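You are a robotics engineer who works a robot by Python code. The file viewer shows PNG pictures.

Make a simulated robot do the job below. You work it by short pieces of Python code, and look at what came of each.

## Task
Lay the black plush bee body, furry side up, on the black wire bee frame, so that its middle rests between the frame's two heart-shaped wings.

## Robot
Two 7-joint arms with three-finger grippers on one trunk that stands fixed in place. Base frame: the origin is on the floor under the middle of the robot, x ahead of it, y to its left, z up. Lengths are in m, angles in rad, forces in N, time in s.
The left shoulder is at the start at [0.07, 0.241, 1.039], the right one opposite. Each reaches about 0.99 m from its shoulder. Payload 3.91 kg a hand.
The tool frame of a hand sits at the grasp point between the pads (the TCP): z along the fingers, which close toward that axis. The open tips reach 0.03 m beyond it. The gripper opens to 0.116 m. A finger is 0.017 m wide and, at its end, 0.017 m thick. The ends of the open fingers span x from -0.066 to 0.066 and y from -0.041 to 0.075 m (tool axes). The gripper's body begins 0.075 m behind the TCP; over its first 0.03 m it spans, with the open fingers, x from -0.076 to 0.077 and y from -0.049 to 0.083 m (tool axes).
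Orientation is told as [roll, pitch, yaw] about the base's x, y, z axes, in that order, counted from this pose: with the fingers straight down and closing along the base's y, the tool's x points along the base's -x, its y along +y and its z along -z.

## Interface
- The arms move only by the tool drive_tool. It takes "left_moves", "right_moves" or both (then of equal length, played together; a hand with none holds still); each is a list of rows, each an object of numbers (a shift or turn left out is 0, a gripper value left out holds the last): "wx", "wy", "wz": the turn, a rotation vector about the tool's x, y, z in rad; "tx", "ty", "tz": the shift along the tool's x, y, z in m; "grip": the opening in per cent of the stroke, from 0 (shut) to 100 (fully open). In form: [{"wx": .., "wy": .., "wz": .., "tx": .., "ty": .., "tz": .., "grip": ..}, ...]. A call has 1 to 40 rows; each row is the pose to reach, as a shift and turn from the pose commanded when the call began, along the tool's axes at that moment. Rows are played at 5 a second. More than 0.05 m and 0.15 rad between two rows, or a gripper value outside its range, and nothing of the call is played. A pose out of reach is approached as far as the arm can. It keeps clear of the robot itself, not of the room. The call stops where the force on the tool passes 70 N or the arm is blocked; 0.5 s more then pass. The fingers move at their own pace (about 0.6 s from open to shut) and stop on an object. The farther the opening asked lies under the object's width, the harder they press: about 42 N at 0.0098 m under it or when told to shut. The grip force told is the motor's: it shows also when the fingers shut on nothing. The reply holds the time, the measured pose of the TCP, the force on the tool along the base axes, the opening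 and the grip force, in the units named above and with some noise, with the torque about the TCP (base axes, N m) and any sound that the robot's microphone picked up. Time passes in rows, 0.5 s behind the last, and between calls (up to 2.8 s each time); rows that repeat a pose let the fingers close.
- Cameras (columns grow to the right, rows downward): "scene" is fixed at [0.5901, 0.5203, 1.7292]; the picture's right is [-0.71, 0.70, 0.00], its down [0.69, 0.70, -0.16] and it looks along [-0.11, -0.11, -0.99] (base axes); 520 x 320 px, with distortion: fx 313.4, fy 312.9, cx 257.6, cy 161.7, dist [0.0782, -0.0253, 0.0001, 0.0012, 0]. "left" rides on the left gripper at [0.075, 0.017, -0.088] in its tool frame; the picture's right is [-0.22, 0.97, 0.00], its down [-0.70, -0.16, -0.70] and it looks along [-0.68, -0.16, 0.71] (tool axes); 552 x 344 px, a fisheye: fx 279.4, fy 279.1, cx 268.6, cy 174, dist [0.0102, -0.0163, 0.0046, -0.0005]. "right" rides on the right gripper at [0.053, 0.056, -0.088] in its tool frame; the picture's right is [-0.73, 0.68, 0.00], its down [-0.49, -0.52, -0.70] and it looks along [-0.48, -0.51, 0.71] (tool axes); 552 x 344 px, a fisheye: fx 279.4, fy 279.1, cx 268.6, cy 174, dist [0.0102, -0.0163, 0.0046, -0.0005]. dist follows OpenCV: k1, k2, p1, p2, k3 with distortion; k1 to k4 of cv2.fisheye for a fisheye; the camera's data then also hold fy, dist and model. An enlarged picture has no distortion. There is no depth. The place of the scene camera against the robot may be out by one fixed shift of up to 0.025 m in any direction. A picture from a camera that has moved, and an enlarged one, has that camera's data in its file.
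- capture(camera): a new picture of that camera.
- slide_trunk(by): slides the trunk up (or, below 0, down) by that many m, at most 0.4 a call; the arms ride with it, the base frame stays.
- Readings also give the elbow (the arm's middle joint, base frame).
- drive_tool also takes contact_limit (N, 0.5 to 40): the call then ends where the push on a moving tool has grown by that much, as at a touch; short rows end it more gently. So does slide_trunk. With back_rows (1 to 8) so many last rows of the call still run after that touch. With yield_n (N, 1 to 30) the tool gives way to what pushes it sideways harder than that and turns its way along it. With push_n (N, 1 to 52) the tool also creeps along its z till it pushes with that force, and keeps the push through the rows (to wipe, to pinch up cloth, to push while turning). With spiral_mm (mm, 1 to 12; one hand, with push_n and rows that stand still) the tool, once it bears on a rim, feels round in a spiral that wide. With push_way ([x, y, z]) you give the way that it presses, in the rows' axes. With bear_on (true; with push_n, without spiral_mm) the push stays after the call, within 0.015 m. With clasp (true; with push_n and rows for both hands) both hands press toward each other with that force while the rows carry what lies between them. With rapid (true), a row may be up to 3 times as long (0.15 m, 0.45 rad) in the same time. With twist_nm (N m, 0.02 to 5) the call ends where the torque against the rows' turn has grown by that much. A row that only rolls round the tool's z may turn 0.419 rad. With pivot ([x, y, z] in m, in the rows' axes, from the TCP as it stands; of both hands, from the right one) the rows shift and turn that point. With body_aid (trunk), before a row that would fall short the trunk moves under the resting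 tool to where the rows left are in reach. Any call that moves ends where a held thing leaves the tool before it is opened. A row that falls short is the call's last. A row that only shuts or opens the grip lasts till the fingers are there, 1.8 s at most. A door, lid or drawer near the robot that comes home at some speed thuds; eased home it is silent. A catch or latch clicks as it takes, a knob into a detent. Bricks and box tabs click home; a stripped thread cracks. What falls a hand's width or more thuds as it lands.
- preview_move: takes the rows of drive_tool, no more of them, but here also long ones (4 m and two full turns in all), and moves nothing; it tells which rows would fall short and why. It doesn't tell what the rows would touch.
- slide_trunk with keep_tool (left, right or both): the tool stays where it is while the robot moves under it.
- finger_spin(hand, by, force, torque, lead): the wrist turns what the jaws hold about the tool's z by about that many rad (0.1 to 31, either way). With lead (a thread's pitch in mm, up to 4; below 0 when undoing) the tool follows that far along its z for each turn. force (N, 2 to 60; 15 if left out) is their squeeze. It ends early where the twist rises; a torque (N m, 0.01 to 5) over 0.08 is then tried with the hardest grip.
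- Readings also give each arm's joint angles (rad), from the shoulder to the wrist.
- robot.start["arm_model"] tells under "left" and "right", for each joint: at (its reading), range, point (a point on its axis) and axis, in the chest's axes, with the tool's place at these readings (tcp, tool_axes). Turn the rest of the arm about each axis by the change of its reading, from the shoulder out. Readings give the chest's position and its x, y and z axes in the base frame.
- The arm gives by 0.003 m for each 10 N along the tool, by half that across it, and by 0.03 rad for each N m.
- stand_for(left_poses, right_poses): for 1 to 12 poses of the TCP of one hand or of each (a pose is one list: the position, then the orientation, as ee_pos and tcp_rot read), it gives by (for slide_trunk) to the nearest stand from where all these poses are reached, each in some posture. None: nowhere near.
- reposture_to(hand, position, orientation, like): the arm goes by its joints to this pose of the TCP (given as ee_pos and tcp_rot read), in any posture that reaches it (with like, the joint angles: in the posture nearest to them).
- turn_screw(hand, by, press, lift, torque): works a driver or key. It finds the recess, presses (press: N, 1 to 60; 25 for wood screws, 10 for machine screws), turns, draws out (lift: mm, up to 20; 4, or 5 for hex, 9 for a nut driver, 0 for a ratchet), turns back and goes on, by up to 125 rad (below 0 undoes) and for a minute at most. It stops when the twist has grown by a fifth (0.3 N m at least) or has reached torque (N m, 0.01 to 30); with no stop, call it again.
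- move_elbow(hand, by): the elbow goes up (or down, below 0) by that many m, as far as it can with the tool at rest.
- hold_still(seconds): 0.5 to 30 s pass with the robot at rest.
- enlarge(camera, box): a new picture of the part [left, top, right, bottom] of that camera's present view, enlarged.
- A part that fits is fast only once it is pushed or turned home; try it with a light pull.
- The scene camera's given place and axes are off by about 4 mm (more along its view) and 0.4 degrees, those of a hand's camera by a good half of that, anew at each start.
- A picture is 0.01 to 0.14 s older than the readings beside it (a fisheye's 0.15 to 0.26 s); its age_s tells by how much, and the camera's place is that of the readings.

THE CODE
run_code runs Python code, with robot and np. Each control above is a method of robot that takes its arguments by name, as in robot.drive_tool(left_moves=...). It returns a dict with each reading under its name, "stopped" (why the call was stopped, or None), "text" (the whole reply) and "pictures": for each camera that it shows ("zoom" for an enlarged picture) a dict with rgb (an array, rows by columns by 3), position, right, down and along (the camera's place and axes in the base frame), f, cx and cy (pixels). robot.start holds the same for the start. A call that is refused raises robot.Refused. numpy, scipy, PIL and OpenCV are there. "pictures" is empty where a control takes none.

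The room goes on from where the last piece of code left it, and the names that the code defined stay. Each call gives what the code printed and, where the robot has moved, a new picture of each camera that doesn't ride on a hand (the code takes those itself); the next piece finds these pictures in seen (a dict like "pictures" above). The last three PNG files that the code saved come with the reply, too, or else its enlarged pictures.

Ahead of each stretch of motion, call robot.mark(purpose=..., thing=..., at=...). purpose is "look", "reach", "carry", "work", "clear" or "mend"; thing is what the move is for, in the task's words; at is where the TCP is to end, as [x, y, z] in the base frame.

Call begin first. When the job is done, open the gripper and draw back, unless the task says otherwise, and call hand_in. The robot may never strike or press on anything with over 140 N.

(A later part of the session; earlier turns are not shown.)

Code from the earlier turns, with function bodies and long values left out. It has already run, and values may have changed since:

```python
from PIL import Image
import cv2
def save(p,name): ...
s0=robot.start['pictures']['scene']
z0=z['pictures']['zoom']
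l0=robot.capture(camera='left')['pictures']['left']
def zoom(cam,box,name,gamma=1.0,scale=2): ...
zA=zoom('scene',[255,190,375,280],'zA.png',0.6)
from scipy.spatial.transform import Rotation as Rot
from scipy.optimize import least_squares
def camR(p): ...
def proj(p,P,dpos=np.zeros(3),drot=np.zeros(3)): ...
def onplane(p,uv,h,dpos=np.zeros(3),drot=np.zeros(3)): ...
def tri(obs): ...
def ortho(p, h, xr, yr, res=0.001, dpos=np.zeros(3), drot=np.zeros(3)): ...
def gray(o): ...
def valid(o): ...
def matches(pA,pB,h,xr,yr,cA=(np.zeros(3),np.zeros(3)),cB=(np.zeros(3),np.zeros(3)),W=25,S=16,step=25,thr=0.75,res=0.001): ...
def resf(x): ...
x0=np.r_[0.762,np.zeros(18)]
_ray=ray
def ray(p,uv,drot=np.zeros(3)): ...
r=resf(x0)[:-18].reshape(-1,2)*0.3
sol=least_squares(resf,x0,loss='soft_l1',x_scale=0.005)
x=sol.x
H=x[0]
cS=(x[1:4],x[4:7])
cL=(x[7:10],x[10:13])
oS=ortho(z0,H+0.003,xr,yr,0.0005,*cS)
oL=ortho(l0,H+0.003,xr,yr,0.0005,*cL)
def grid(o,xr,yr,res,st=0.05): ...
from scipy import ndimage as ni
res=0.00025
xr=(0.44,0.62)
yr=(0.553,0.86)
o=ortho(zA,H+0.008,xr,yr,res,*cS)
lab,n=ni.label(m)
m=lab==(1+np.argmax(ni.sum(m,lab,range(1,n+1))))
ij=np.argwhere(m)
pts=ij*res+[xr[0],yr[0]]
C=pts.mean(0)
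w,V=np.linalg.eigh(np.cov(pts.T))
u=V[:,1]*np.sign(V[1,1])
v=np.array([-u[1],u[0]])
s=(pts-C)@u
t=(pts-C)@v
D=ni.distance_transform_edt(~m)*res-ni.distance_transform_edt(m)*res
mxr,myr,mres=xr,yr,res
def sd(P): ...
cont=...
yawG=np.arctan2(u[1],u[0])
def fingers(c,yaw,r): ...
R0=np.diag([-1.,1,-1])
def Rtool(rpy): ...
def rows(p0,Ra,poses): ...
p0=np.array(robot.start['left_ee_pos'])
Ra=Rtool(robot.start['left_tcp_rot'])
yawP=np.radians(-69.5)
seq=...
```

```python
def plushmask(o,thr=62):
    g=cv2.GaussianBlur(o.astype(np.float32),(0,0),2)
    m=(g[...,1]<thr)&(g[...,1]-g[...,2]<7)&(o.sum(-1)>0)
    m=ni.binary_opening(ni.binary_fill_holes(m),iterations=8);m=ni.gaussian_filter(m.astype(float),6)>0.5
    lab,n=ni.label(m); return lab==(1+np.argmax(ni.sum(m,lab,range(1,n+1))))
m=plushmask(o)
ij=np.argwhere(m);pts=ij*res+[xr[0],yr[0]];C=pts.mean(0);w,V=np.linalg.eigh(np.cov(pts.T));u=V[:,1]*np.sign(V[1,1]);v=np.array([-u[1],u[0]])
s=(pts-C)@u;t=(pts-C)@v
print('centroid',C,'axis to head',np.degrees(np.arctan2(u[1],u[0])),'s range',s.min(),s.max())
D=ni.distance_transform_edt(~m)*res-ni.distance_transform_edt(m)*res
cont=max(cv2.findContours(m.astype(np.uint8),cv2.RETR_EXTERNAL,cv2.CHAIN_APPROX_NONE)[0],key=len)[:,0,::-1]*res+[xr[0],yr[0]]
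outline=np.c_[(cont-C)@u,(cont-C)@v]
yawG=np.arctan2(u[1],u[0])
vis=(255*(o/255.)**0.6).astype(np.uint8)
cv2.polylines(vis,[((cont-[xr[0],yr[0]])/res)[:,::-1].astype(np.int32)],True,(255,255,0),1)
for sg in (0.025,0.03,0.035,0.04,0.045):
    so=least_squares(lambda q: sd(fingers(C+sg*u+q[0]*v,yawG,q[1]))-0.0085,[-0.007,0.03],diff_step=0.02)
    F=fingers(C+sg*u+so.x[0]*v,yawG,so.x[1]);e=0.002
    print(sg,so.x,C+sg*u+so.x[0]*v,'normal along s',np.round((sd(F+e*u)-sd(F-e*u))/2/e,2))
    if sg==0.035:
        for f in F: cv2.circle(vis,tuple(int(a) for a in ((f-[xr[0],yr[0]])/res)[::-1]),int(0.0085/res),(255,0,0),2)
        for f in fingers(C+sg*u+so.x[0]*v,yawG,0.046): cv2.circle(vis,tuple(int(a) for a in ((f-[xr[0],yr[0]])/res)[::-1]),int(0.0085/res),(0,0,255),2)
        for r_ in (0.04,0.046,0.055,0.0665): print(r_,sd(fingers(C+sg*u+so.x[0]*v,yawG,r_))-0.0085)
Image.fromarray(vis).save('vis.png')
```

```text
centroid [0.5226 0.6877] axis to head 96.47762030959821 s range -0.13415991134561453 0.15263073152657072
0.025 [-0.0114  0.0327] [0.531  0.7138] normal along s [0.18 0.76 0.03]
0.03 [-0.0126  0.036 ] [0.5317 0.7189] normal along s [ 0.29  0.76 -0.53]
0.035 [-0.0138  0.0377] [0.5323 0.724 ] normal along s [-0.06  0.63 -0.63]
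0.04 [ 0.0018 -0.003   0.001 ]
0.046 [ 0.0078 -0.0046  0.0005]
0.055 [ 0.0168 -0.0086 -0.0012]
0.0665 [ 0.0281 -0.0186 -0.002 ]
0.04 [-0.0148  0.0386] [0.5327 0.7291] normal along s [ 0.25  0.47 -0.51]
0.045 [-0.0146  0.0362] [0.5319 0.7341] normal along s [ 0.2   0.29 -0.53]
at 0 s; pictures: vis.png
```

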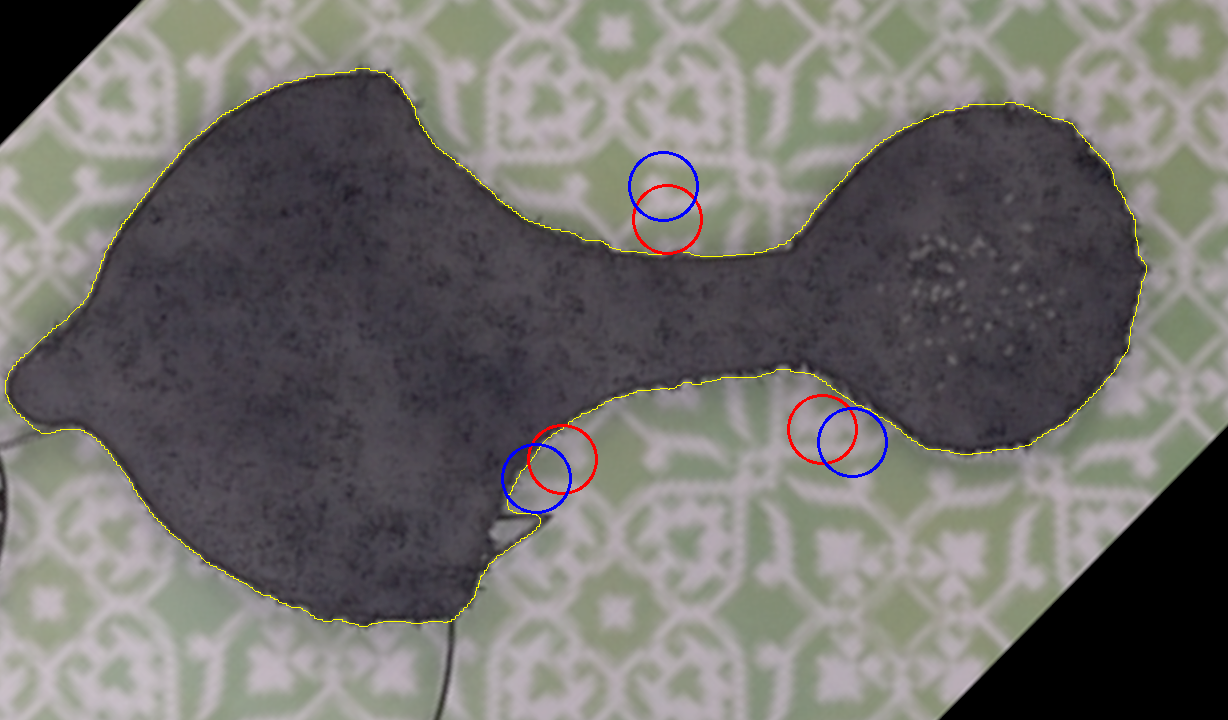

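```python
yawG=np.arctan2(u[1],u[0])-np.radians(60)
def best(r,yaws=np.radians(np.arange(-12,13,2))):
    b=[]
    Sg,Tg=np.meshgrid(np.arange(0.02,0.07,0.0005),np.arange(0,0.04,0.0005),indexing='ij');Cc=C+Sg.reshape(-1,1)*u+Tg.reshape(-1,1)*v
    for dy in yaws:
        cl=np.min([sd(Cc+f) for f in fingers(np.zeros(2),yawG+dy,r)],0)-0.0085;k=cl.argmax();b.append((cl[k],Sg.ravel()[k],Tg.ravel()[k],np.degrees(dy)))
    return np.array(max(b))
for r_ in (0.032,0.034,0.036,0.038,0.04,0.044,0.048,0.052,0.056): print(r_,best(r_),best(r_,[0]))
yawP=yawG-np.radians(166)
seq=[([0.505,0.73,0.84],Rtool([0,0,yawG]),None),([0.505,0.73,0.779],Rtool([0,0,yawG]),None),([0.505,0.73,0.83],Rtool([0,0,yawG]),None),([0.58,0.62,0.84],Rtool([0,0,(yawG+yawP)/2]),None),([0.65,0.50,0.83],Rtool([0,0,yawP]),None),([0.65,0.50,0.785],Rtool([0,0,yawP]),None)]
pv=robot.preview_move(left_moves=rows(p0,Ra,seq));print({k:v for k,v in pv.items() if k!='pictures'})
```

```text
0.032 [ -0.004    0.0325   0.0085 -10.    ] [-0.0044  0.0425  0.0105  0.    ]
0.034 [-0.0028  0.0335  0.01   -8.    ] [-0.0034  0.042   0.0115  0.    ]
0.036 [-0.0021  0.032   0.011  -8.    ] [-0.0026  0.041   0.0125  0.    ]
0.038 [-0.0014  0.0375  0.013  -2.    ] [-0.0017  0.04    0.013   0.    ]
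0.04 [-0.0007  0.037   0.0145 -2.    ] [-0.0008  0.04    0.0145  0.    ]
0.044 [0.0007 0.044  0.017  4.    ] [0.0004 0.0395 0.017  0.    ]
0.048 [0.0025 0.0515 0.0195 8.    ] [0.0017 0.0405 0.02   0.    ]
0.052 [0.0043 0.0535 0.021  8.    ] [0.0031 0.0415 0.0225 0.    ]
0.056 [0.0062 0.054  0.0235 6.    ] [0.0052 0.0435 0.025  0.    ]
{'stopped': None, 'text': 'every row is in reach', 'every row is in reach': ''}
at 0 s; pictures: scene
```

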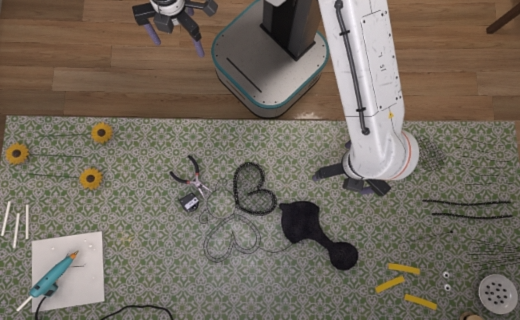

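```python
def pct(r): return 100*(2*(r-0.0085))/0.116
def mj(n): 
    t=np.arange(1,n+1)/n; return 0.5-0.5*np.cos(np.pi*t)
pre=np.r_[C+0.044*u+0.026*v,0.825]
robot.mark(purpose='reach',thing='black plush bee body',at=[float(pre[0]),float(pre[1]),0.78])
poses=[]
for k in mj(13):
    p=p0+(pre-p0)*k; p[2]=p0[2]+(pre[2]-p0[2])*k**1.4
    poses.append((p,Rtool([0,0,yawG*k]),100+(pct(0.058)-100)*k))
r1=robot.drive_tool(left_moves=rows(p0,Ra,poses));print(r1['text'])
cmdP,cmdR=pre.copy(),Rtool([0,0,yawG])
l1=robot.capture(camera='left')['pictures']['left'];Image.fromarray(cv2.resize(l1['rgb'],None,fx=2,fy=2,interpolation=cv2.INTER_CUBIC)).save('l1.png')
```

```text
time: 3.8
left_ee_pos: [0.4923, 0.726, 0.8256]
left_tcp_rot: [-0.002, 0.001, 0.638]
left_ft_force: [1.4, 0.7, -0.2]
left_ft_torque: [0.03, 0.02, -0.01]
left_opening: 0.1008
left_grasp_force: 0.1
left_joint angles: [2.231, 0.386, -0.922, 1.325, 0.944, -1.229, -0.23]
left_elbow: [0.3434, 0.4046, 1.2313]
right_ee_pos: [0.4288, 0.0723, 1.0092]
right_tcp_rot: [-0.002, 0.004, 0.001]
right_ft_force: [-0.6, -0.1, 0.1]
right_ft_torque: [0.02, 0.0, 0.01]
right_opening: 0.1159
right_grasp_force: 0.0
right_joint angles: [2.246, 0.284, 1.407, 1.843, 1.669, 1.749, -2.217]
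right_elbow: [0.358, -0.3149, 1.2599]
left joints allow a turn about the tool's z of: [3.84, -3.316]
trunk travel left (down, up): [-0.576, 0.264]
chest position: [0.0043, 0.002, 1.0392]
chest axes: [[1.0, 0.0, -0.0038], [0.0, 1.0, -0.002], [0.0038, 0.002, 1.0]]
at 4 s; pictures: scene, l1.png
```

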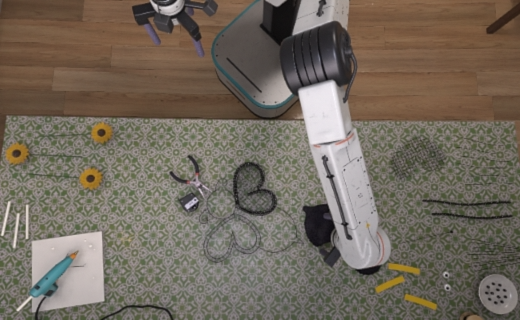

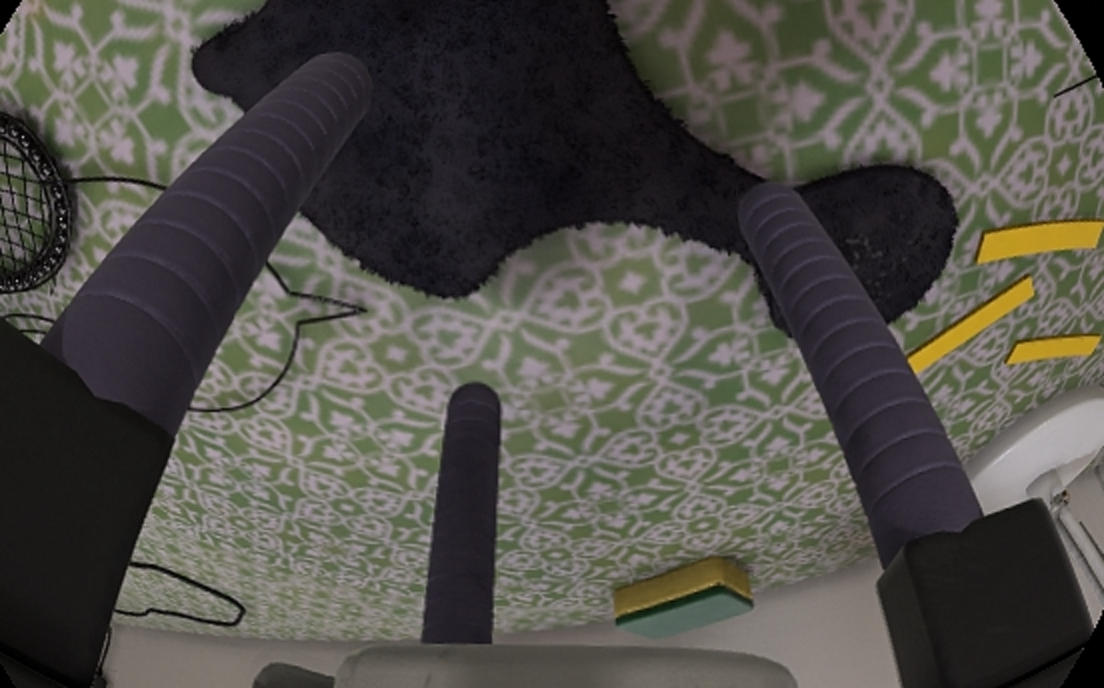

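```python
l1b=robot.capture(camera='left')['pictures']['left']; s1=robot.capture(camera='scene')['pictures']['scene']
print(np.abs(l1b['rgb'].astype(int)-l1['rgb']).mean(), {k:v for k,v in l1b.items() if k!='rgb'})
mL1=matches(l1b,s0,H,(0.38,0.85),(0.45,1.05),cB=cS,W=18,S=10,step=15);print(len(mL1))
RL0=Rtool(robot.start['left_tcp_rot']);RL1=Rtool(r1['left_tcp_rot'])
def corrL(x,RL): Q=RL@RL0.T; return (Q@x[7:10],Q@x[10:13])
def resf2(x):
    cS=(x[1:4],x[4:7]); c=corrL(x,RL1); c=(c[0]+x[19:22],c[1]+x[22:25])
    a=(proj(s0,onplane(l1b,mL1[:,0],x[0],*c),*cS)-mL1[:,1]).ravel()/0.3
    return np.r_[a,resf(x[:19]),x[19:22]/0.0005,x[22:25]/0.002]
sol=least_squares(resf2,np.r_[x[:19],np.zeros(6)],loss='soft_l1',x_scale=0.005);x=sol.x
print(x,np.std(sol.fun[:2*len(mL1)])*0.3); print(np.sqrt(np.diag(np.linalg.inv(sol.jac.T@sol.jac))))
H=x[0];cS=(x[1:4],x[4:7]);cL=(x[7:10],x[10:13]);c=corrL(x,RL1);cL1=(c[0]+x[19:22],c[1]+x[22:25])
xr=(0.38,0.68);yr=(0.50,0.96)
zS1=robot.enlarge(camera='scene',box=[255,180,395,290])['pictures']['zoom']
for nm,p,c in(('oL',l1b,cL1),('oS',zS1,cS)):
    o=ortho(p,H+0.004,xr,yr,0.0004,*c);Image.fromarray(grid((255*(o/255.)**0.7).astype(np.uint8),xr,yr,0.0004)).save(nm+'.png')
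```

```text
5.920874410178632 {'position': array([0.4213, 0.6965, 0.9145]), 'right': array([-0.3988,  0.9171, -0.0027]), 'down': array([0.6572, 0.2877, 0.6967]), 'along': array([ 0.6396,  0.2761, -0.7174]), 'f': 279.4, 'cx': 268.6, 'cy': 174.0, 'fy': 279.1, 'dist': array([ 0.0102, -0.0163,  0.0046, -0.0005]), 'model': 'fisheye', 'age_s': 0.187}
88
[ 0.7487  0.0119 -0.0048  0.0081  0.0092 -0.0002  0.0009  0.0007  0.0006
 -0.0015  0.0047  0.0016  0.0006 -0.0002  0.0027  0.0012  0.0035 -0.0006
 -0.0029 -0.0002  0.     -0.0005  0.     -0.0002  0.0018] 0.04832399334562812
[0.0023 0.0025 0.0027 0.0032 0.0023 0.0022 0.0022 0.0009 0.0011 0.0019
 0.0005 0.0005 0.0022 0.0015 0.0026 0.0019 0.001  0.001  0.0024 0.0005
 0.0005 0.0006 0.0012 0.0011 0.0014]
at 4 s; pictures: oL.png, oS.png
```

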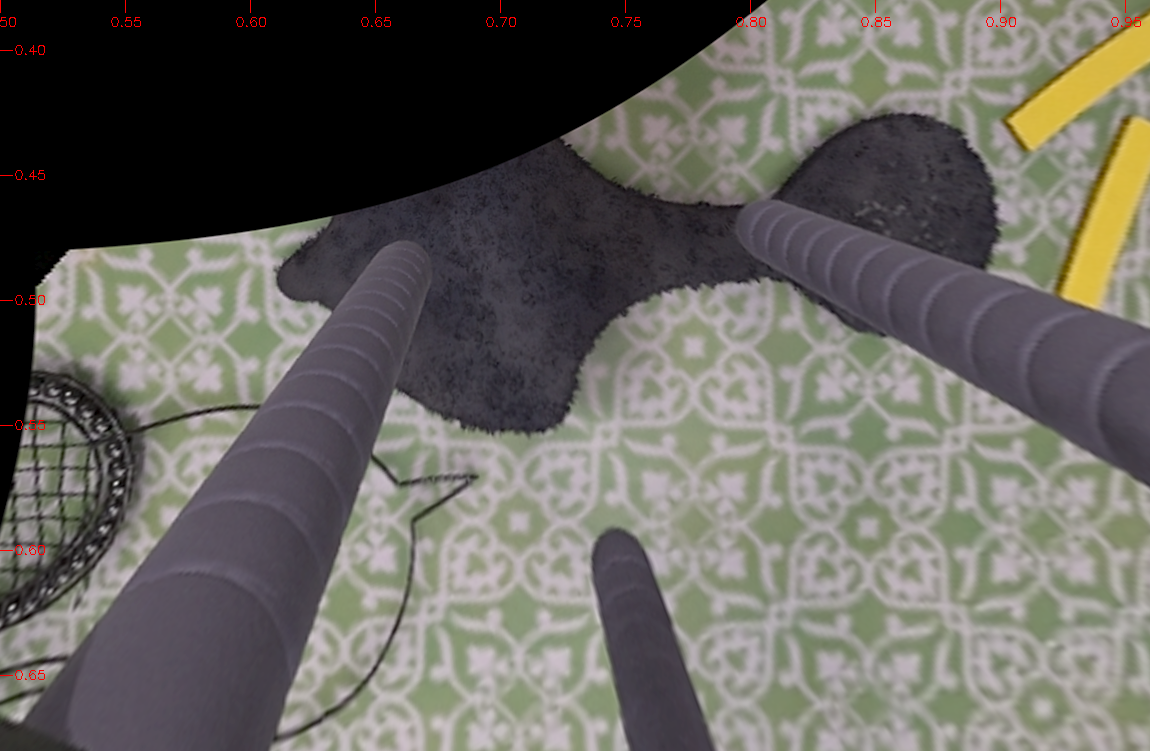

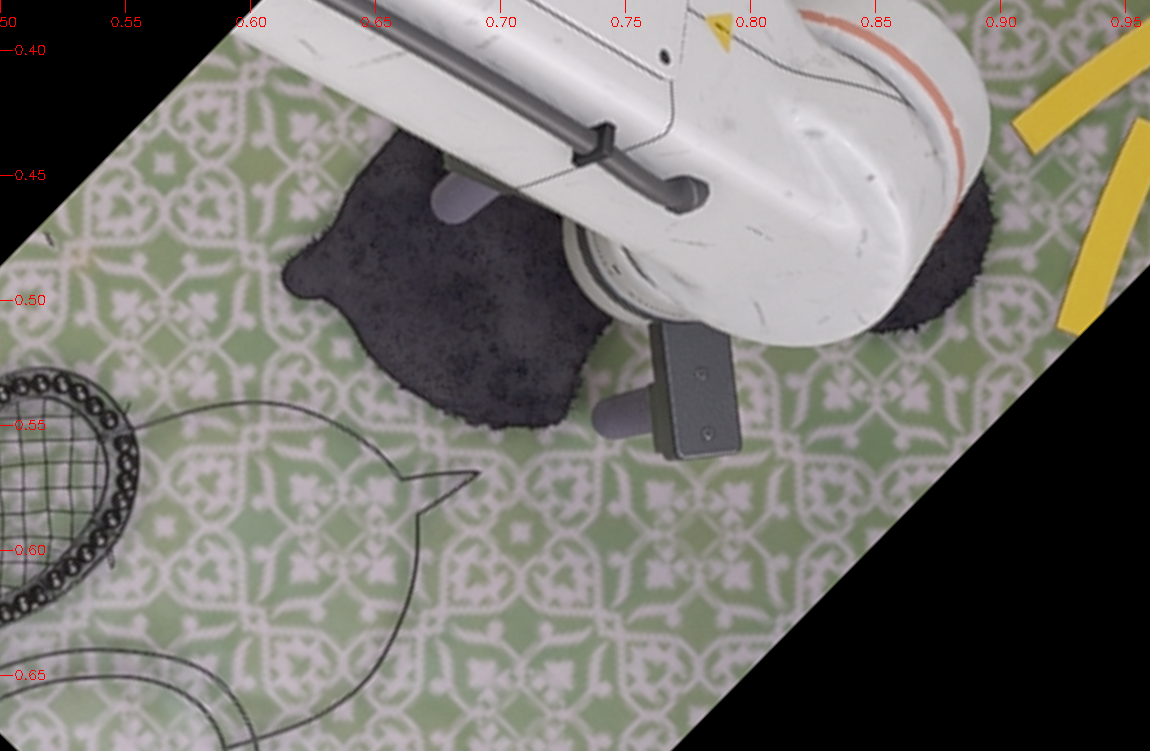

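```python
C0,u0,v0=C.copy(),u.copy(),v.copy()
def sdl(st): st=np.atleast_2d(st); return sd(C0+st[:,:1]*u0+st[:,1:]*v0)
res=0.0004
def edgepts(p,c,h):
    o=ortho(p,h,xr,yr,res,*c);g=cv2.GaussianBlur(o.astype(np.float32),(0,0),1.5)
    dark=(g[...,1]<62)&(g[...,1]-g[...,2]<7)&(o.sum(-1)>0);dark=ni.binary_opening(dark,iterations=6)
    cloth=((g[...,1]-g[...,2]>12)|((g[...,1]>105)&(g[...,1]<150)&(g[...,1]-g[...,2]>-8)))
    e=dark&~ni.binary_erosion(dark)&ni.binary_dilation(cloth,iterations=6)
    return np.argwhere(e)*res+[xr[0],yr[0]],o
def fitpl(E,q0):
    def f(q):
        uu=np.array([np.cos(q[2]),np.sin(q[2])]);vv=np.array([-uu[1],uu[0]]);return sdl(np.c_[(E-q[:2])@uu,(E-q[:2])@vv])
    so=least_squares(f,q0,loss='cauchy',f_scale=0.001,diff_step=0.0005);return so.x,np.median(np.abs(so.fun))
for nm,p,c in(('L',l1b,cL1),('S',zS1,cS)):
    for dh in (0.003,0.005,0.007):
        E,o=edgepts(p,c,H+dh);q,e=fitpl(E,[0.480,0.745,np.radians(96.5)]);print(nm,dh,q[:2],np.degrees(q[2]),e,len(E))
zE=zoom('left',[290,20,420,140],'zE.png',0.55)
zE2=zoom('left',[70,0,200,80],'zE2.png',0.55)
```

```text
L 0.003 [0.48   0.7451] 95.28014567941689 0.0 2865
L 0.005 [0.4792 0.745 ] 95.66636335105734 0.0 2892
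L 0.007 [0.478  0.7443] 94.61892745535981 0.0 2900
S 0.003 [0.4792 0.7461] 95.07152878442905 0.002992420497200281 1480
S 0.005 [0.4793 0.7457] 95.11888517895437 0.0031441971252985997 1489
S 0.007 [0.4793 0.7455] 95.27808886842037 0.003361392755324883 1464
zE.png {'position': array([0.4213, 0.6965, 0.9145]), 'right': array([-0.3988,  0.9171, -0.0027]), 'down': array([0.6572, 0.2877, 0.6967]), 'along': array([ 0.6396,  0.2761, -0.7174]), 'f': 911.5, 'cx': -70.3, 'cy': 648.5, 'age_s': 0.187} (552, 552, 3)
zE2.png {'position': array([0.4213, 0.6965, 0.9145]), 'right': array([-0.3988,  0.9171, -0.0027]), 'down': array([0.6572, 0.2877, 0.6967]), 'along': array([ 0.6396,  0.2761, -0.7174]), 'f': 705.2, 'cx': 735.6, 'cy': 724.4, 'age_s': 0.187} (552, 552, 3)
at 4 s; pictures: zE.png, zE2.png
```

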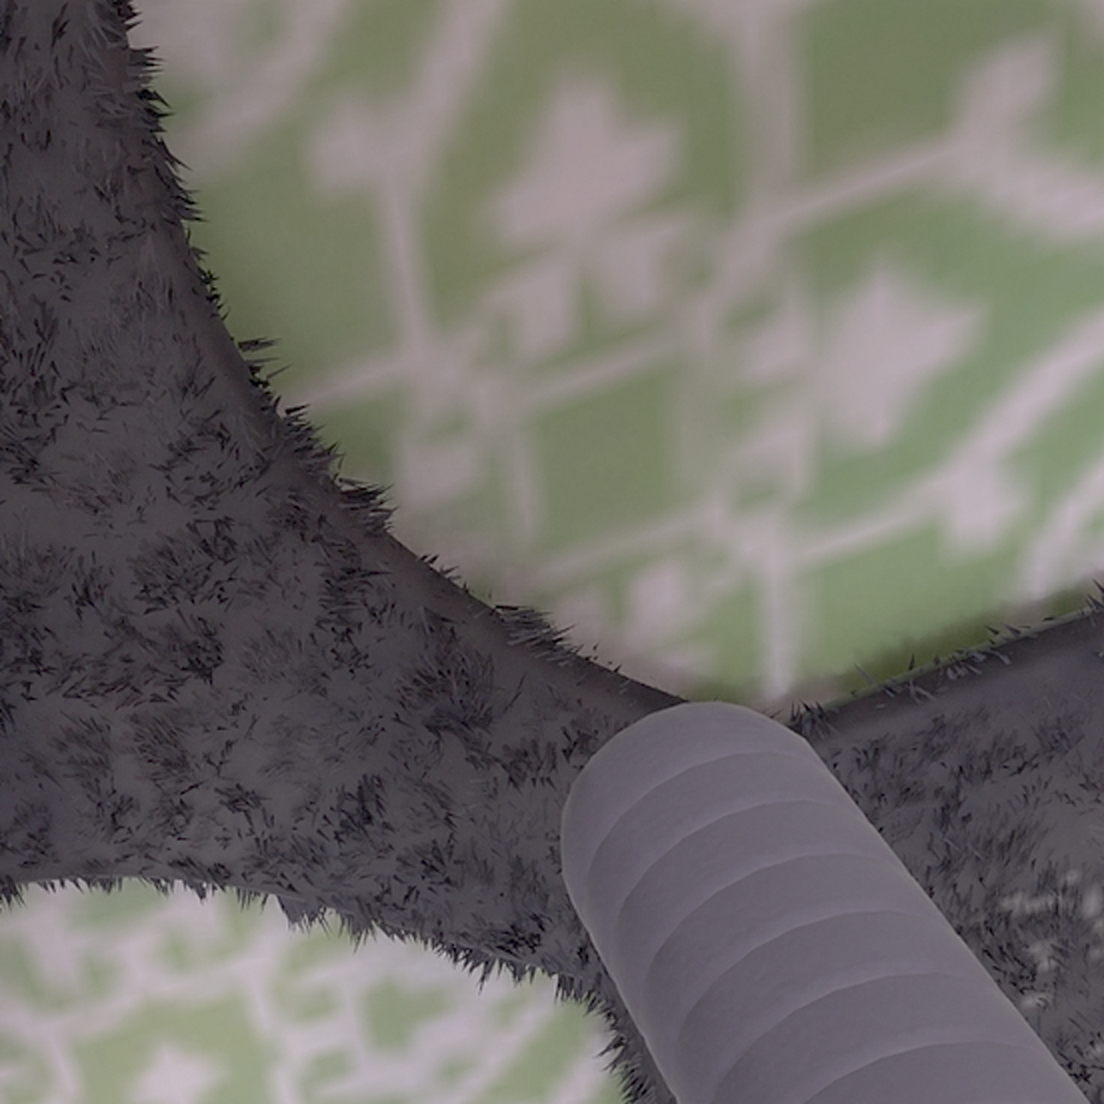

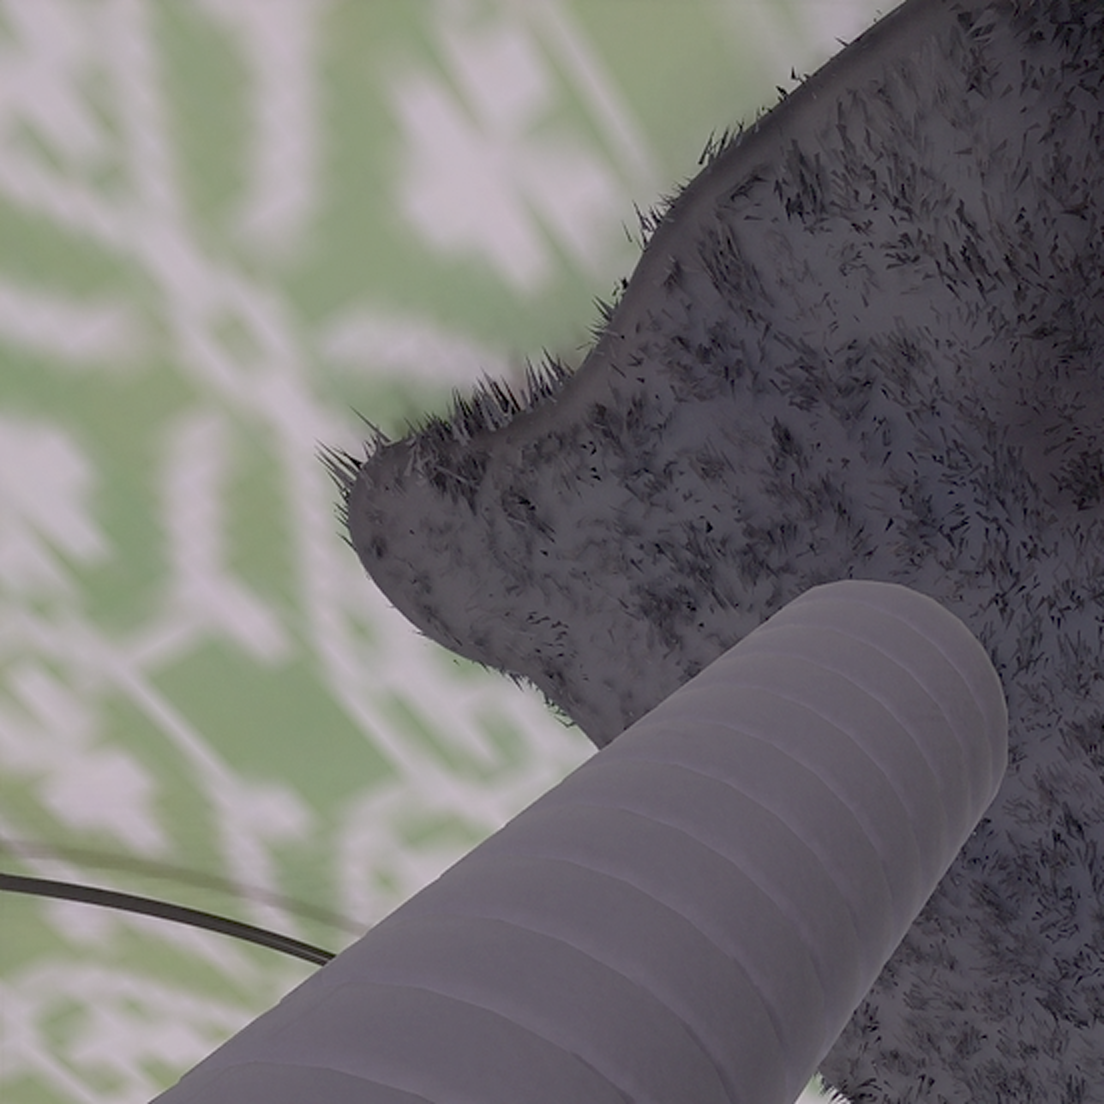

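```python
def uv_(q): uu=np.array([np.cos(q[2]),np.sin(q[2])]);return uu,np.array([-uu[1],uu[0]])
def world(q,st): uu,vv=uv_(q);st=np.atleast_2d(st);return q[:2]+st[:,:1]*uu+st[:,1:]*vv
from scipy.spatial import cKDTree
def edgepts(p,c,h,q,tol=0.004):
    o=ortho(p,h,xr,yr,res,*c);g=cv2.GaussianBlur(o.astype(np.float32),(0,0),1.5)
    dark=(g[...,1]<62)&(g[...,1]-g[...,2]<12);dark=ni.binary_opening(ni.binary_closing(dark,iterations=3),iterations=6)
    e=dark&~ni.binary_erosion(dark)&~ni.binary_dilation(o.sum(-1)==0,iterations=6)
    E=np.argwhere(e)*res+[xr[0],yr[0]];d,_=cKDTree(world(q,outline)).query(E)
    return E[d<tol],o
q=np.array([0.4795,0.7452,np.radians(96)])
for nm,p,c in(('S',zS1,cS),('L',l1b,cL1)):
    for dh in (0.003,0.007,0.005):
        E,o=edgepts(p,c,H+dh,q);q1,e=fitpl(E,q);print(nm,dh,q1[:2],np.degrees(q1[2]),e,len(E))
q=q1
def px(P): return ((np.atleast_2d(P)-[xr[0],yr[0]])/res)[:,::-1].astype(np.int32)
vis=(255*(o/255.)**0.6).astype(np.uint8);cv2.polylines(vis,[px(world(q,outline))],True,(255,255,0),1)
yawG=q[2]-np.radians(60)
for st,r_,col in(((0.044,0.0265),0.0589,(0,0,255)),((0.040,0.0155),0.042,(255,0,0))):
    F=fingers(world(q,st)[0],yawG,r_);uu,vv=uv_(q);print(world(q,st),sdl(np.c_[(F-q[:2])@uu,(F-q[:2])@vv])-0.0085)
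    for f in px(F): cv2.circle(vis,tuple(int(a) for a in f),int(0.0085/res),col,2)
Image.fromarray(vis).save('vis.png')
```

```text
S 0.003 [0.4794 0.7462] 94.9302443117911 0.00045742223048326385 916
S 0.007 [0.4796 0.7456] 95.0523688586356 0.0005172236439927859 914
S 0.005 [0.4795 0.7459] 94.97709247333148 0.00045524275937094673 921
L 0.003 [0.4798 0.7454] 95.36439864088368 0.000961800182904533 1169
L 0.007 [0.4778 0.7439] 94.6617627326729 0.0005259384372091316 1183
L 0.005 [0.4789 0.7449] 95.11798164108112 0.000663998878692676 1206
[[0.4486 0.7864]] [0.0072 0.006  0.0066]
[[0.4599 0.7834]] [-0.0007  0.0003  0.0002]
at 4 s; pictures: vis.png
```

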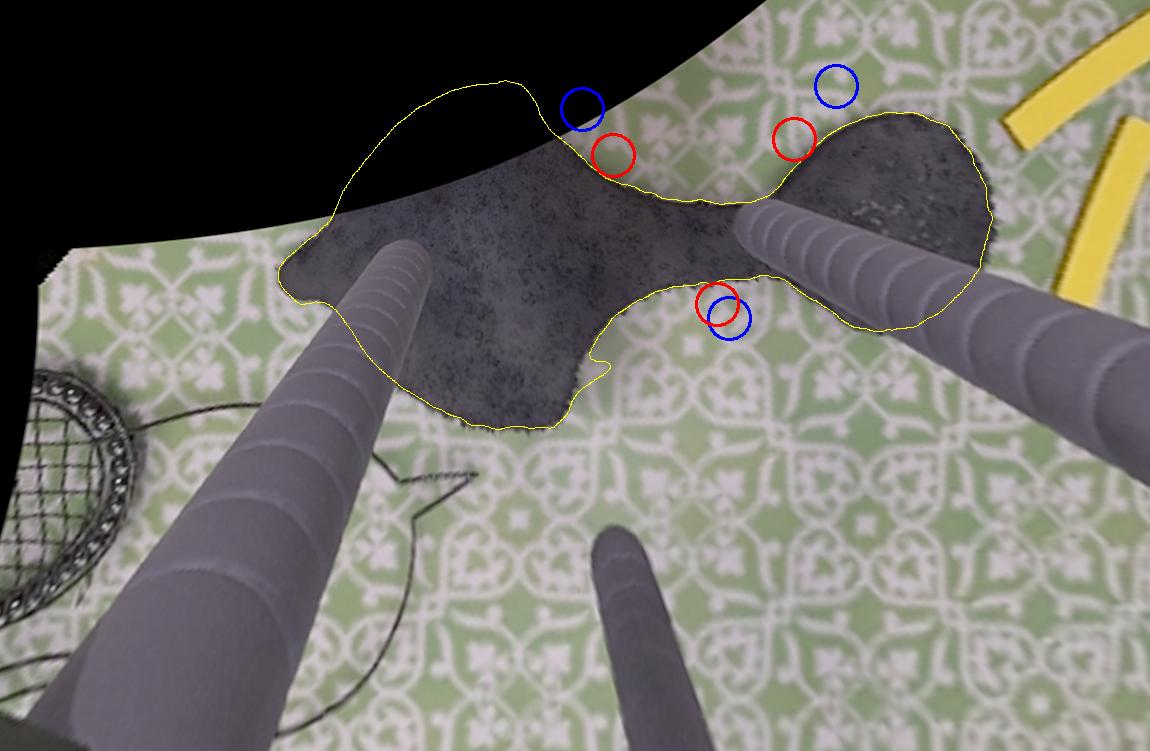

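```python
q=np.array([0.4787,0.7450,np.radians(95.0)]);yawOld=Rot.from_matrix(cmdR@R0.T).as_euler('xyz')[2];yawG=q[2]-np.radians(60)
pre2=np.r_[world(q,(0.044,0.0265))[0],0.798]
robot.mark(purpose='reach',thing='black plush bee body',at=[float(pre2[0]),float(pre2[1]),0.779])
poses=[]
for k in mj(7):
    p=cmdP+(pre2-cmdP)*k;p[2]=cmdP[2]+(pre2[2]-cmdP[2])*k**2.5
    poses.append((p,Rtool([0,0,yawOld+(yawG-yawOld)*k]),None))
r2=robot.drive_tool(left_moves=rows(cmdP,cmdR,poses));cmdP,cmdR=pre2.copy(),Rtool([0,0,yawG])
def show(r): print(r['stopped'],*[l for l in r['text'].split('\n') if not l.startswith(('right','chest','trunk'))],sep='\n')
show(r2)
l2=robot.capture(camera='left')['pictures']['left'];Image.fromarray(cv2.resize(l2['rgb'],None,fx=2,fy=2,interpolation=cv2.INTER_CUBIC)).save('l2.png')
E,o=edgepts(l2,cL1,H+0.005,q);q2,e=fitpl(E,q);print(q2[:2],np.degrees(q2[2]),e,len(E))
vis=(255*(o/255.)**0.6).astype(np.uint8);cv2.polylines(vis,[px(world(q,outline))],True,(255,255,0),1)
for f in px(fingers(np.array(r2['left_ee_pos'][:2]),r2['left_tcp_rot'][2],r2['left_opening']/2+0.0085)): cv2.circle(vis,tuple(int(a) for a in f),int(0.0085/res),(0,0,255),2)
Image.fromarray(vis).save('vis.png')
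```

```text
None
time: 5.6
left_ee_pos: [0.4462, 0.7833, 0.8006]
left_tcp_rot: [-0.005, 0.007, 0.617]
left_ft_force: [-0.8, -0.2, -0.2]
left_ft_torque: [0.01, -0.04, 0.0]
left_opening: 0.1008
left_grasp_force: 0.2
left_joint angles: [2.21, 0.539, -0.935, 1.234, 0.909, -1.215, -0.328]
left_elbow: [0.3253, 0.4544, 1.205]
left joints allow a turn about the tool's z of: [3.491, -3.316]
[0.4781 0.7446] 94.999289902406 0.0008473570217738895 1094
at 6 s; pictures: scene, l2.png, vis.png
```

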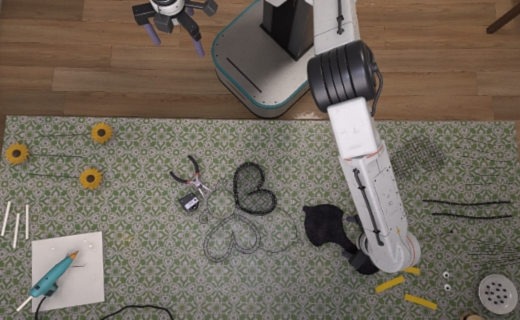

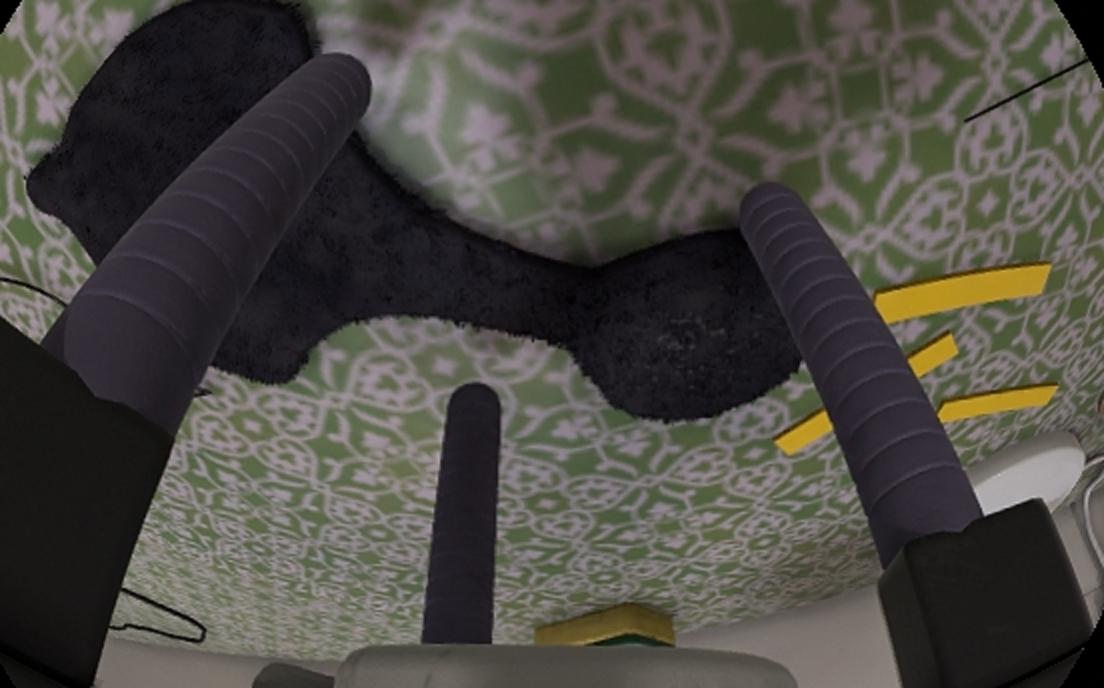

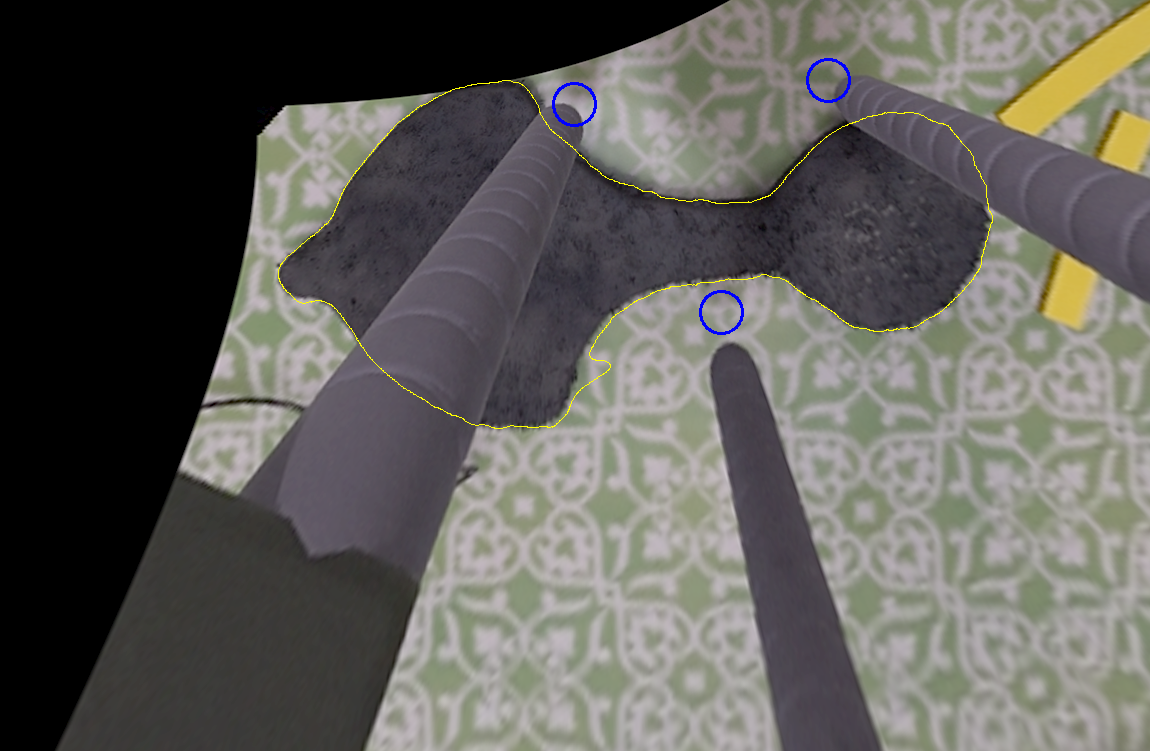

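```python
c=robot.capture(camera='left');print(c['text']);print(c['pictures']['left']['position'],l2['position'],cmdP,cmdP+cmdR@[0.075,0.017,-0.088])
print(robot.preview_move(left_moves=[dict(tz=0.01),dict(tz=0.02),dict(tz=0.026)])['text'])
print(r2['text'])
```

```text
taken
[0.3765 0.754  0.8869] [0.3765 0.754  0.8869] [0.4485 0.7865 0.798 ] [0.3773 0.7574 0.886 ]
every row is in reach
time: 5.6
left_ee_pos: [0.4462, 0.7833, 0.8006]
left_tcp_rot: [-0.005, 0.007, 0.617]
left_ft_force: [-0.8, -0.2, -0.2]
left_ft_torque: [0.01, -0.04, 0.0]
left_opening: 0.1008
left_grasp_force: 0.2
left_joint angles: [2.21, 0.539, -0.935, 1.234, 0.909, -1.215, -0.328]
left_elbow: [0.3253, 0.4544, 1.205]
right_ee_pos: [0.4288, 0.0723, 1.0092]
right_tcp_rot: [-0.002, 0.004, 0.001]
right_ft_force: [0.2, -0.6, 0.1]
right_ft_torque: [-0.01, 0.0, -0.02]
right_opening: 0.1159
right_grasp_force: 0.1
right_joint angles: [2.246, 0.286, 1.407, 1.843, 1.667, 1.749, -2.217]
right_elbow: [0.3554, -0.3154, 1.2619]
left joints allow a turn about the tool's z of: [3.491, -3.316]
trunk travel left (down, up): [-0.576, 0.264]
chest position: [0.0042, 0.0023, 1.0392]
chest axes: [[1.0, 0.0, -0.0037], [0.0, 1.0, -0.0023], [0.0037, 0.0023, 1.0]]
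at 6 s; pictures: scene
```

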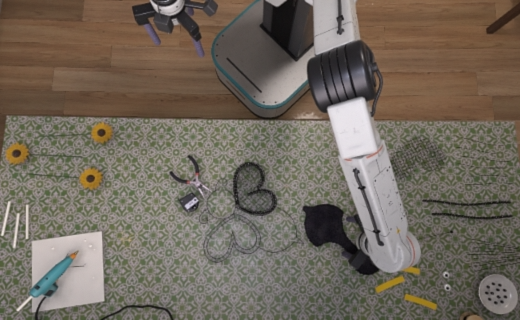

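```python
Rct=camR(l0)@RL0; pct_=RL0.T@(np.array(l0['position'])-p0)
def tcp_of(p):
    R=camR(p).T@Rct; return np.array(p['position'])-R@pct_, Rot.from_matrix(R@R0.T).as_euler('xyz')
print(pct_,tcp_of(l1b),pre,tcp_of(l2),tcp_of(c['pictures']['left']),cmdP,yawG,sep='\n')
```

```text
[ 0.0747  0.0167 -0.0885]
(array([0.491 , 0.7272, 0.8256]), array([0.0005, 0.0047, 0.6353]))
[0.4918 0.7285 0.825 ]
(array([0.4468, 0.7833, 0.798 ]), array([-0.0014,  0.0047,  0.6166]))
(array([0.4468, 0.7833, 0.798 ]), array([-0.0014,  0.0047,  0.6166]))
[0.4485 0.7865 0.798 ]
0.6108652381980155
at 6 s; pictures: none, as the robot has not moved
```

```python
trim=np.array([0.001,0.0022,0])
zs=[0.7945,0.790,0.786,0.783,0.7815,0.780,0.779,0.778,0.777,0.776,0.775,0.774,0.773]
poses=[(np.r_[cmdP[:2],z]+trim*min(1,(i+1)/2),cmdR,None) for i,z in enumerate(zs)]
r3=robot.drive_tool(left_moves=rows(cmdP,cmdR,poses),contact_limit=4);show(r3)
def look(name):
    l=robot.capture(camera='left')['pictures']['left'];Image.fromarray(cv2.resize((255*(l['rgb']/255.)**0.75).astype(np.uint8),None,fx=2,fy=2,interpolation=cv2.INTER_CUBIC)).save(name+'.png');print('tcp',tcp_of(l));return l
l3=look('l3')
E,o=edgepts(l3,cL1,H+0.005,q);q3,e=fitpl(E,q);print(q3[:2],np.degrees(q3[2]),e,len(E))
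```

```text
stopped in row 12 (left hand): the force on the tool changed by as much as was asked; the commanded pose now lies on the row's line, as far along as the tool got
time: 8.5
left_ee_pos: [0.449, 0.7858, 0.7802]
left_tcp_rot: [0.0, 0.006, 0.609]
left_ft_force: [-1.4, -0.1, 0.3]
left_ft_torque: [0.01, -0.08, 0.01]
left_opening: 0.0975
left_grasp_force: 0.1
left_joint angles: [2.161, 0.559, -0.916, 1.21, 0.93, -1.199, -0.349]
left_elbow: [0.3294, 0.457, 1.1891]
left joints allow a turn about the tool's z of: [3.84, -3.316]
stopped in row 12 (left hand): the force on the tool changed by as much as was asked; the commanded pose now lies on the row's line, as far along as the tool got
tcp (array([0.4494, 0.7872, 0.7792]), array([-0.0014,  0.0041,  0.6075]))
[0.4799 0.7453] 94.90979681284969 0.000988239185693284 1043
at 9 s; pictures: scene, l3.png
```

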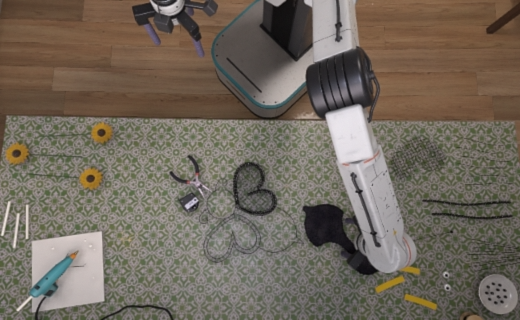

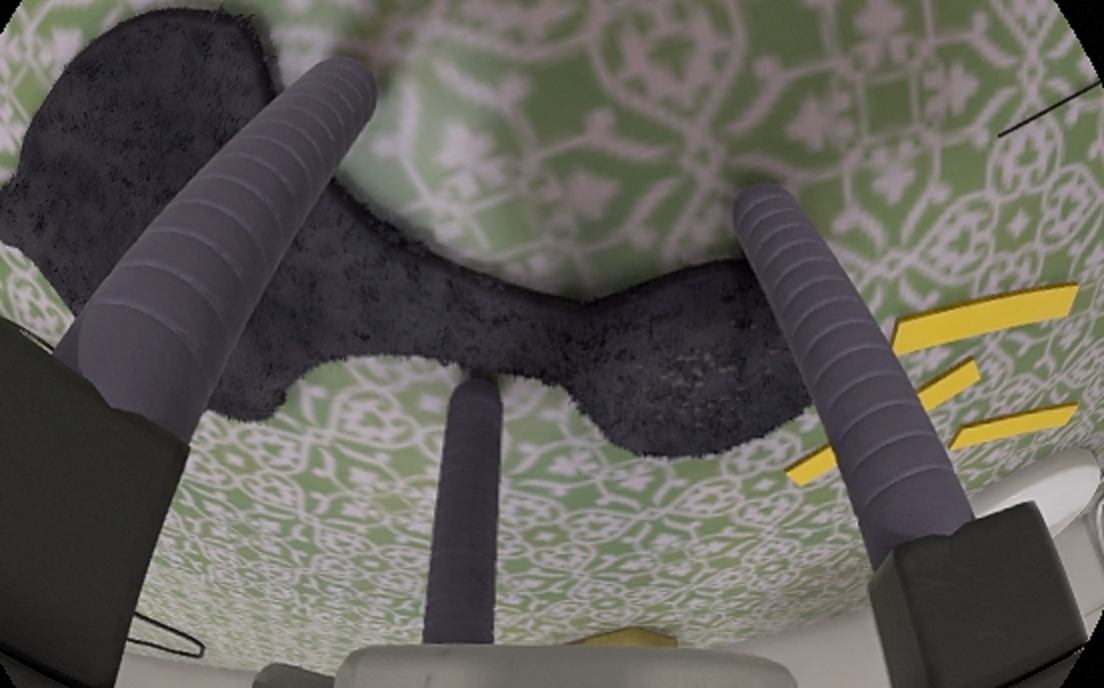

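```python
q=np.array([0.4793,0.7450,np.radians(95.0)])
cur=tcp_of(l3)[0];g=np.r_[world(q,(0.040,0.0145))[0],cur[2]-0.0003]
robot.mark(purpose='reach',thing='black plush bee body',at=[float(a) for a in g])
ks=[0.2,0.5,0.8,1,1,1,1];op=[0.089,0.079,0.070,0.063,0.058,0.054,0.054]
r4=robot.drive_tool(left_moves=rows(cur,cmdR,[(cur+(g-cur)*k,cmdR,o_/0.116*100) for k,o_ in zip(ks,op)]));show(r4);cmdP=g
l4=look('l4')
E,o=edgepts(l4,cL1,H+0.005,q);q4,e=fitpl(E,q);print(q4[:2],np.degrees(q4[2]),e,len(E))
```

```text
None
time: 10.1
left_ee_pos: [0.4602, 0.7829, 0.7804]
left_tcp_rot: [0.001, -0.001, 0.614]
left_ft_force: [-1.5, -0.6, 3.3]
left_mean force: [-1.38, 1.68, 3.63]
left_ft_torque: [0.05, -0.04, -0.02]
left_opening: 0.0552
left_grasp_force: 5.7
left_joint angles: [2.149, 0.548, -0.902, 1.196, 0.929, -1.197, -0.321]
left_elbow: [0.3376, 0.4548, 1.1849]
left joints allow a turn about the tool's z of: [3.665, -3.316]
tcp (array([0.4612, 0.7823, 0.7805]), array([ 0.0041, -0.001 ,  0.6133]))
[0.4788 0.7438] 95.33442212175703 0.0007037182402574232 902
at 10 s; pictures: scene, l4.png
```

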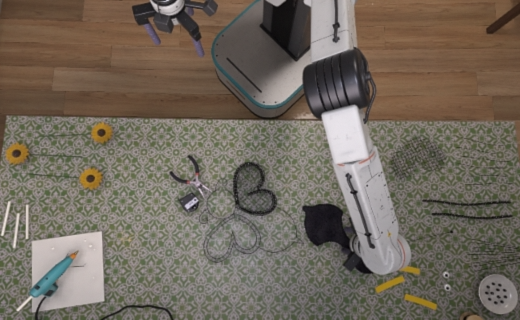

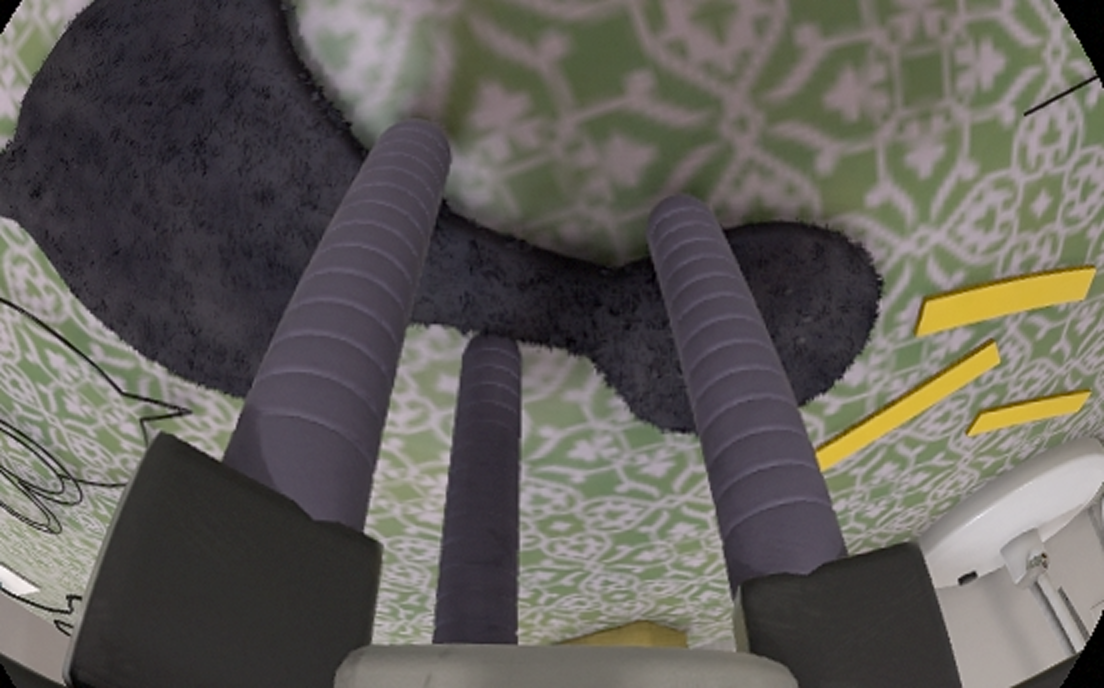

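```python
za=zoom('left',[160,40,260,130],'za.png',0.55,1.5)
zb=zoom('left',[210,130,290,200],'zb.png',0.55,1.5)
zc=zoom('left',[300,80,390,160],'zc.png',0.55,1.5)
F=fingers(np.array([0.4612,0.7823]),0.6133,0.0552/2+0.0085);uu,vv=uv_(q4);print(sdl(np.c_[(F-q4[:2])@uu,(F-q4[:2])@vv])-0.0085)
```

```text
za.png {'position': array([0.3906, 0.7526, 0.869 ]), 'right': array([-0.3785,  0.9256,  0.0022]), 'down': array([0.6616, 0.2689, 0.7   ]), 'along': array([ 0.6474,  0.2664, -0.7141]), 'f': 1330.4, 'cx': 593.4, 'cy': 748.1, 'age_s': 0.172} (552, 552, 3)
zb.png {'position': array([0.3906, 0.7526, 0.869 ]), 'right': array([-0.3785,  0.9256,  0.0022]), 'down': array([0.6616, 0.2689, 0.7   ]), 'along': array([ 0.6474,  0.2664, -0.7141]), 'f': 1891.4, 'cx': 405.4, 'cy': 338.9, 'age_s': 0.172} (552, 552, 3)
zc.png {'position': array([0.3906, 0.7526, 0.869 ]), 'right': array([-0.3785,  0.9256,  0.0022]), 'down': array([0.6616, 0.2689, 0.7   ]), 'along': array([ 0.6474,  0.2664, -0.7141]), 'f': 1489.4, 'cx': -168.3, 'cy': 592.4, 'age_s': 0.172} (552, 552, 3)
[-0.0008 -0.0008 -0.0041]
at 10 s; pictures: za.png, zb.png, zc.png
```

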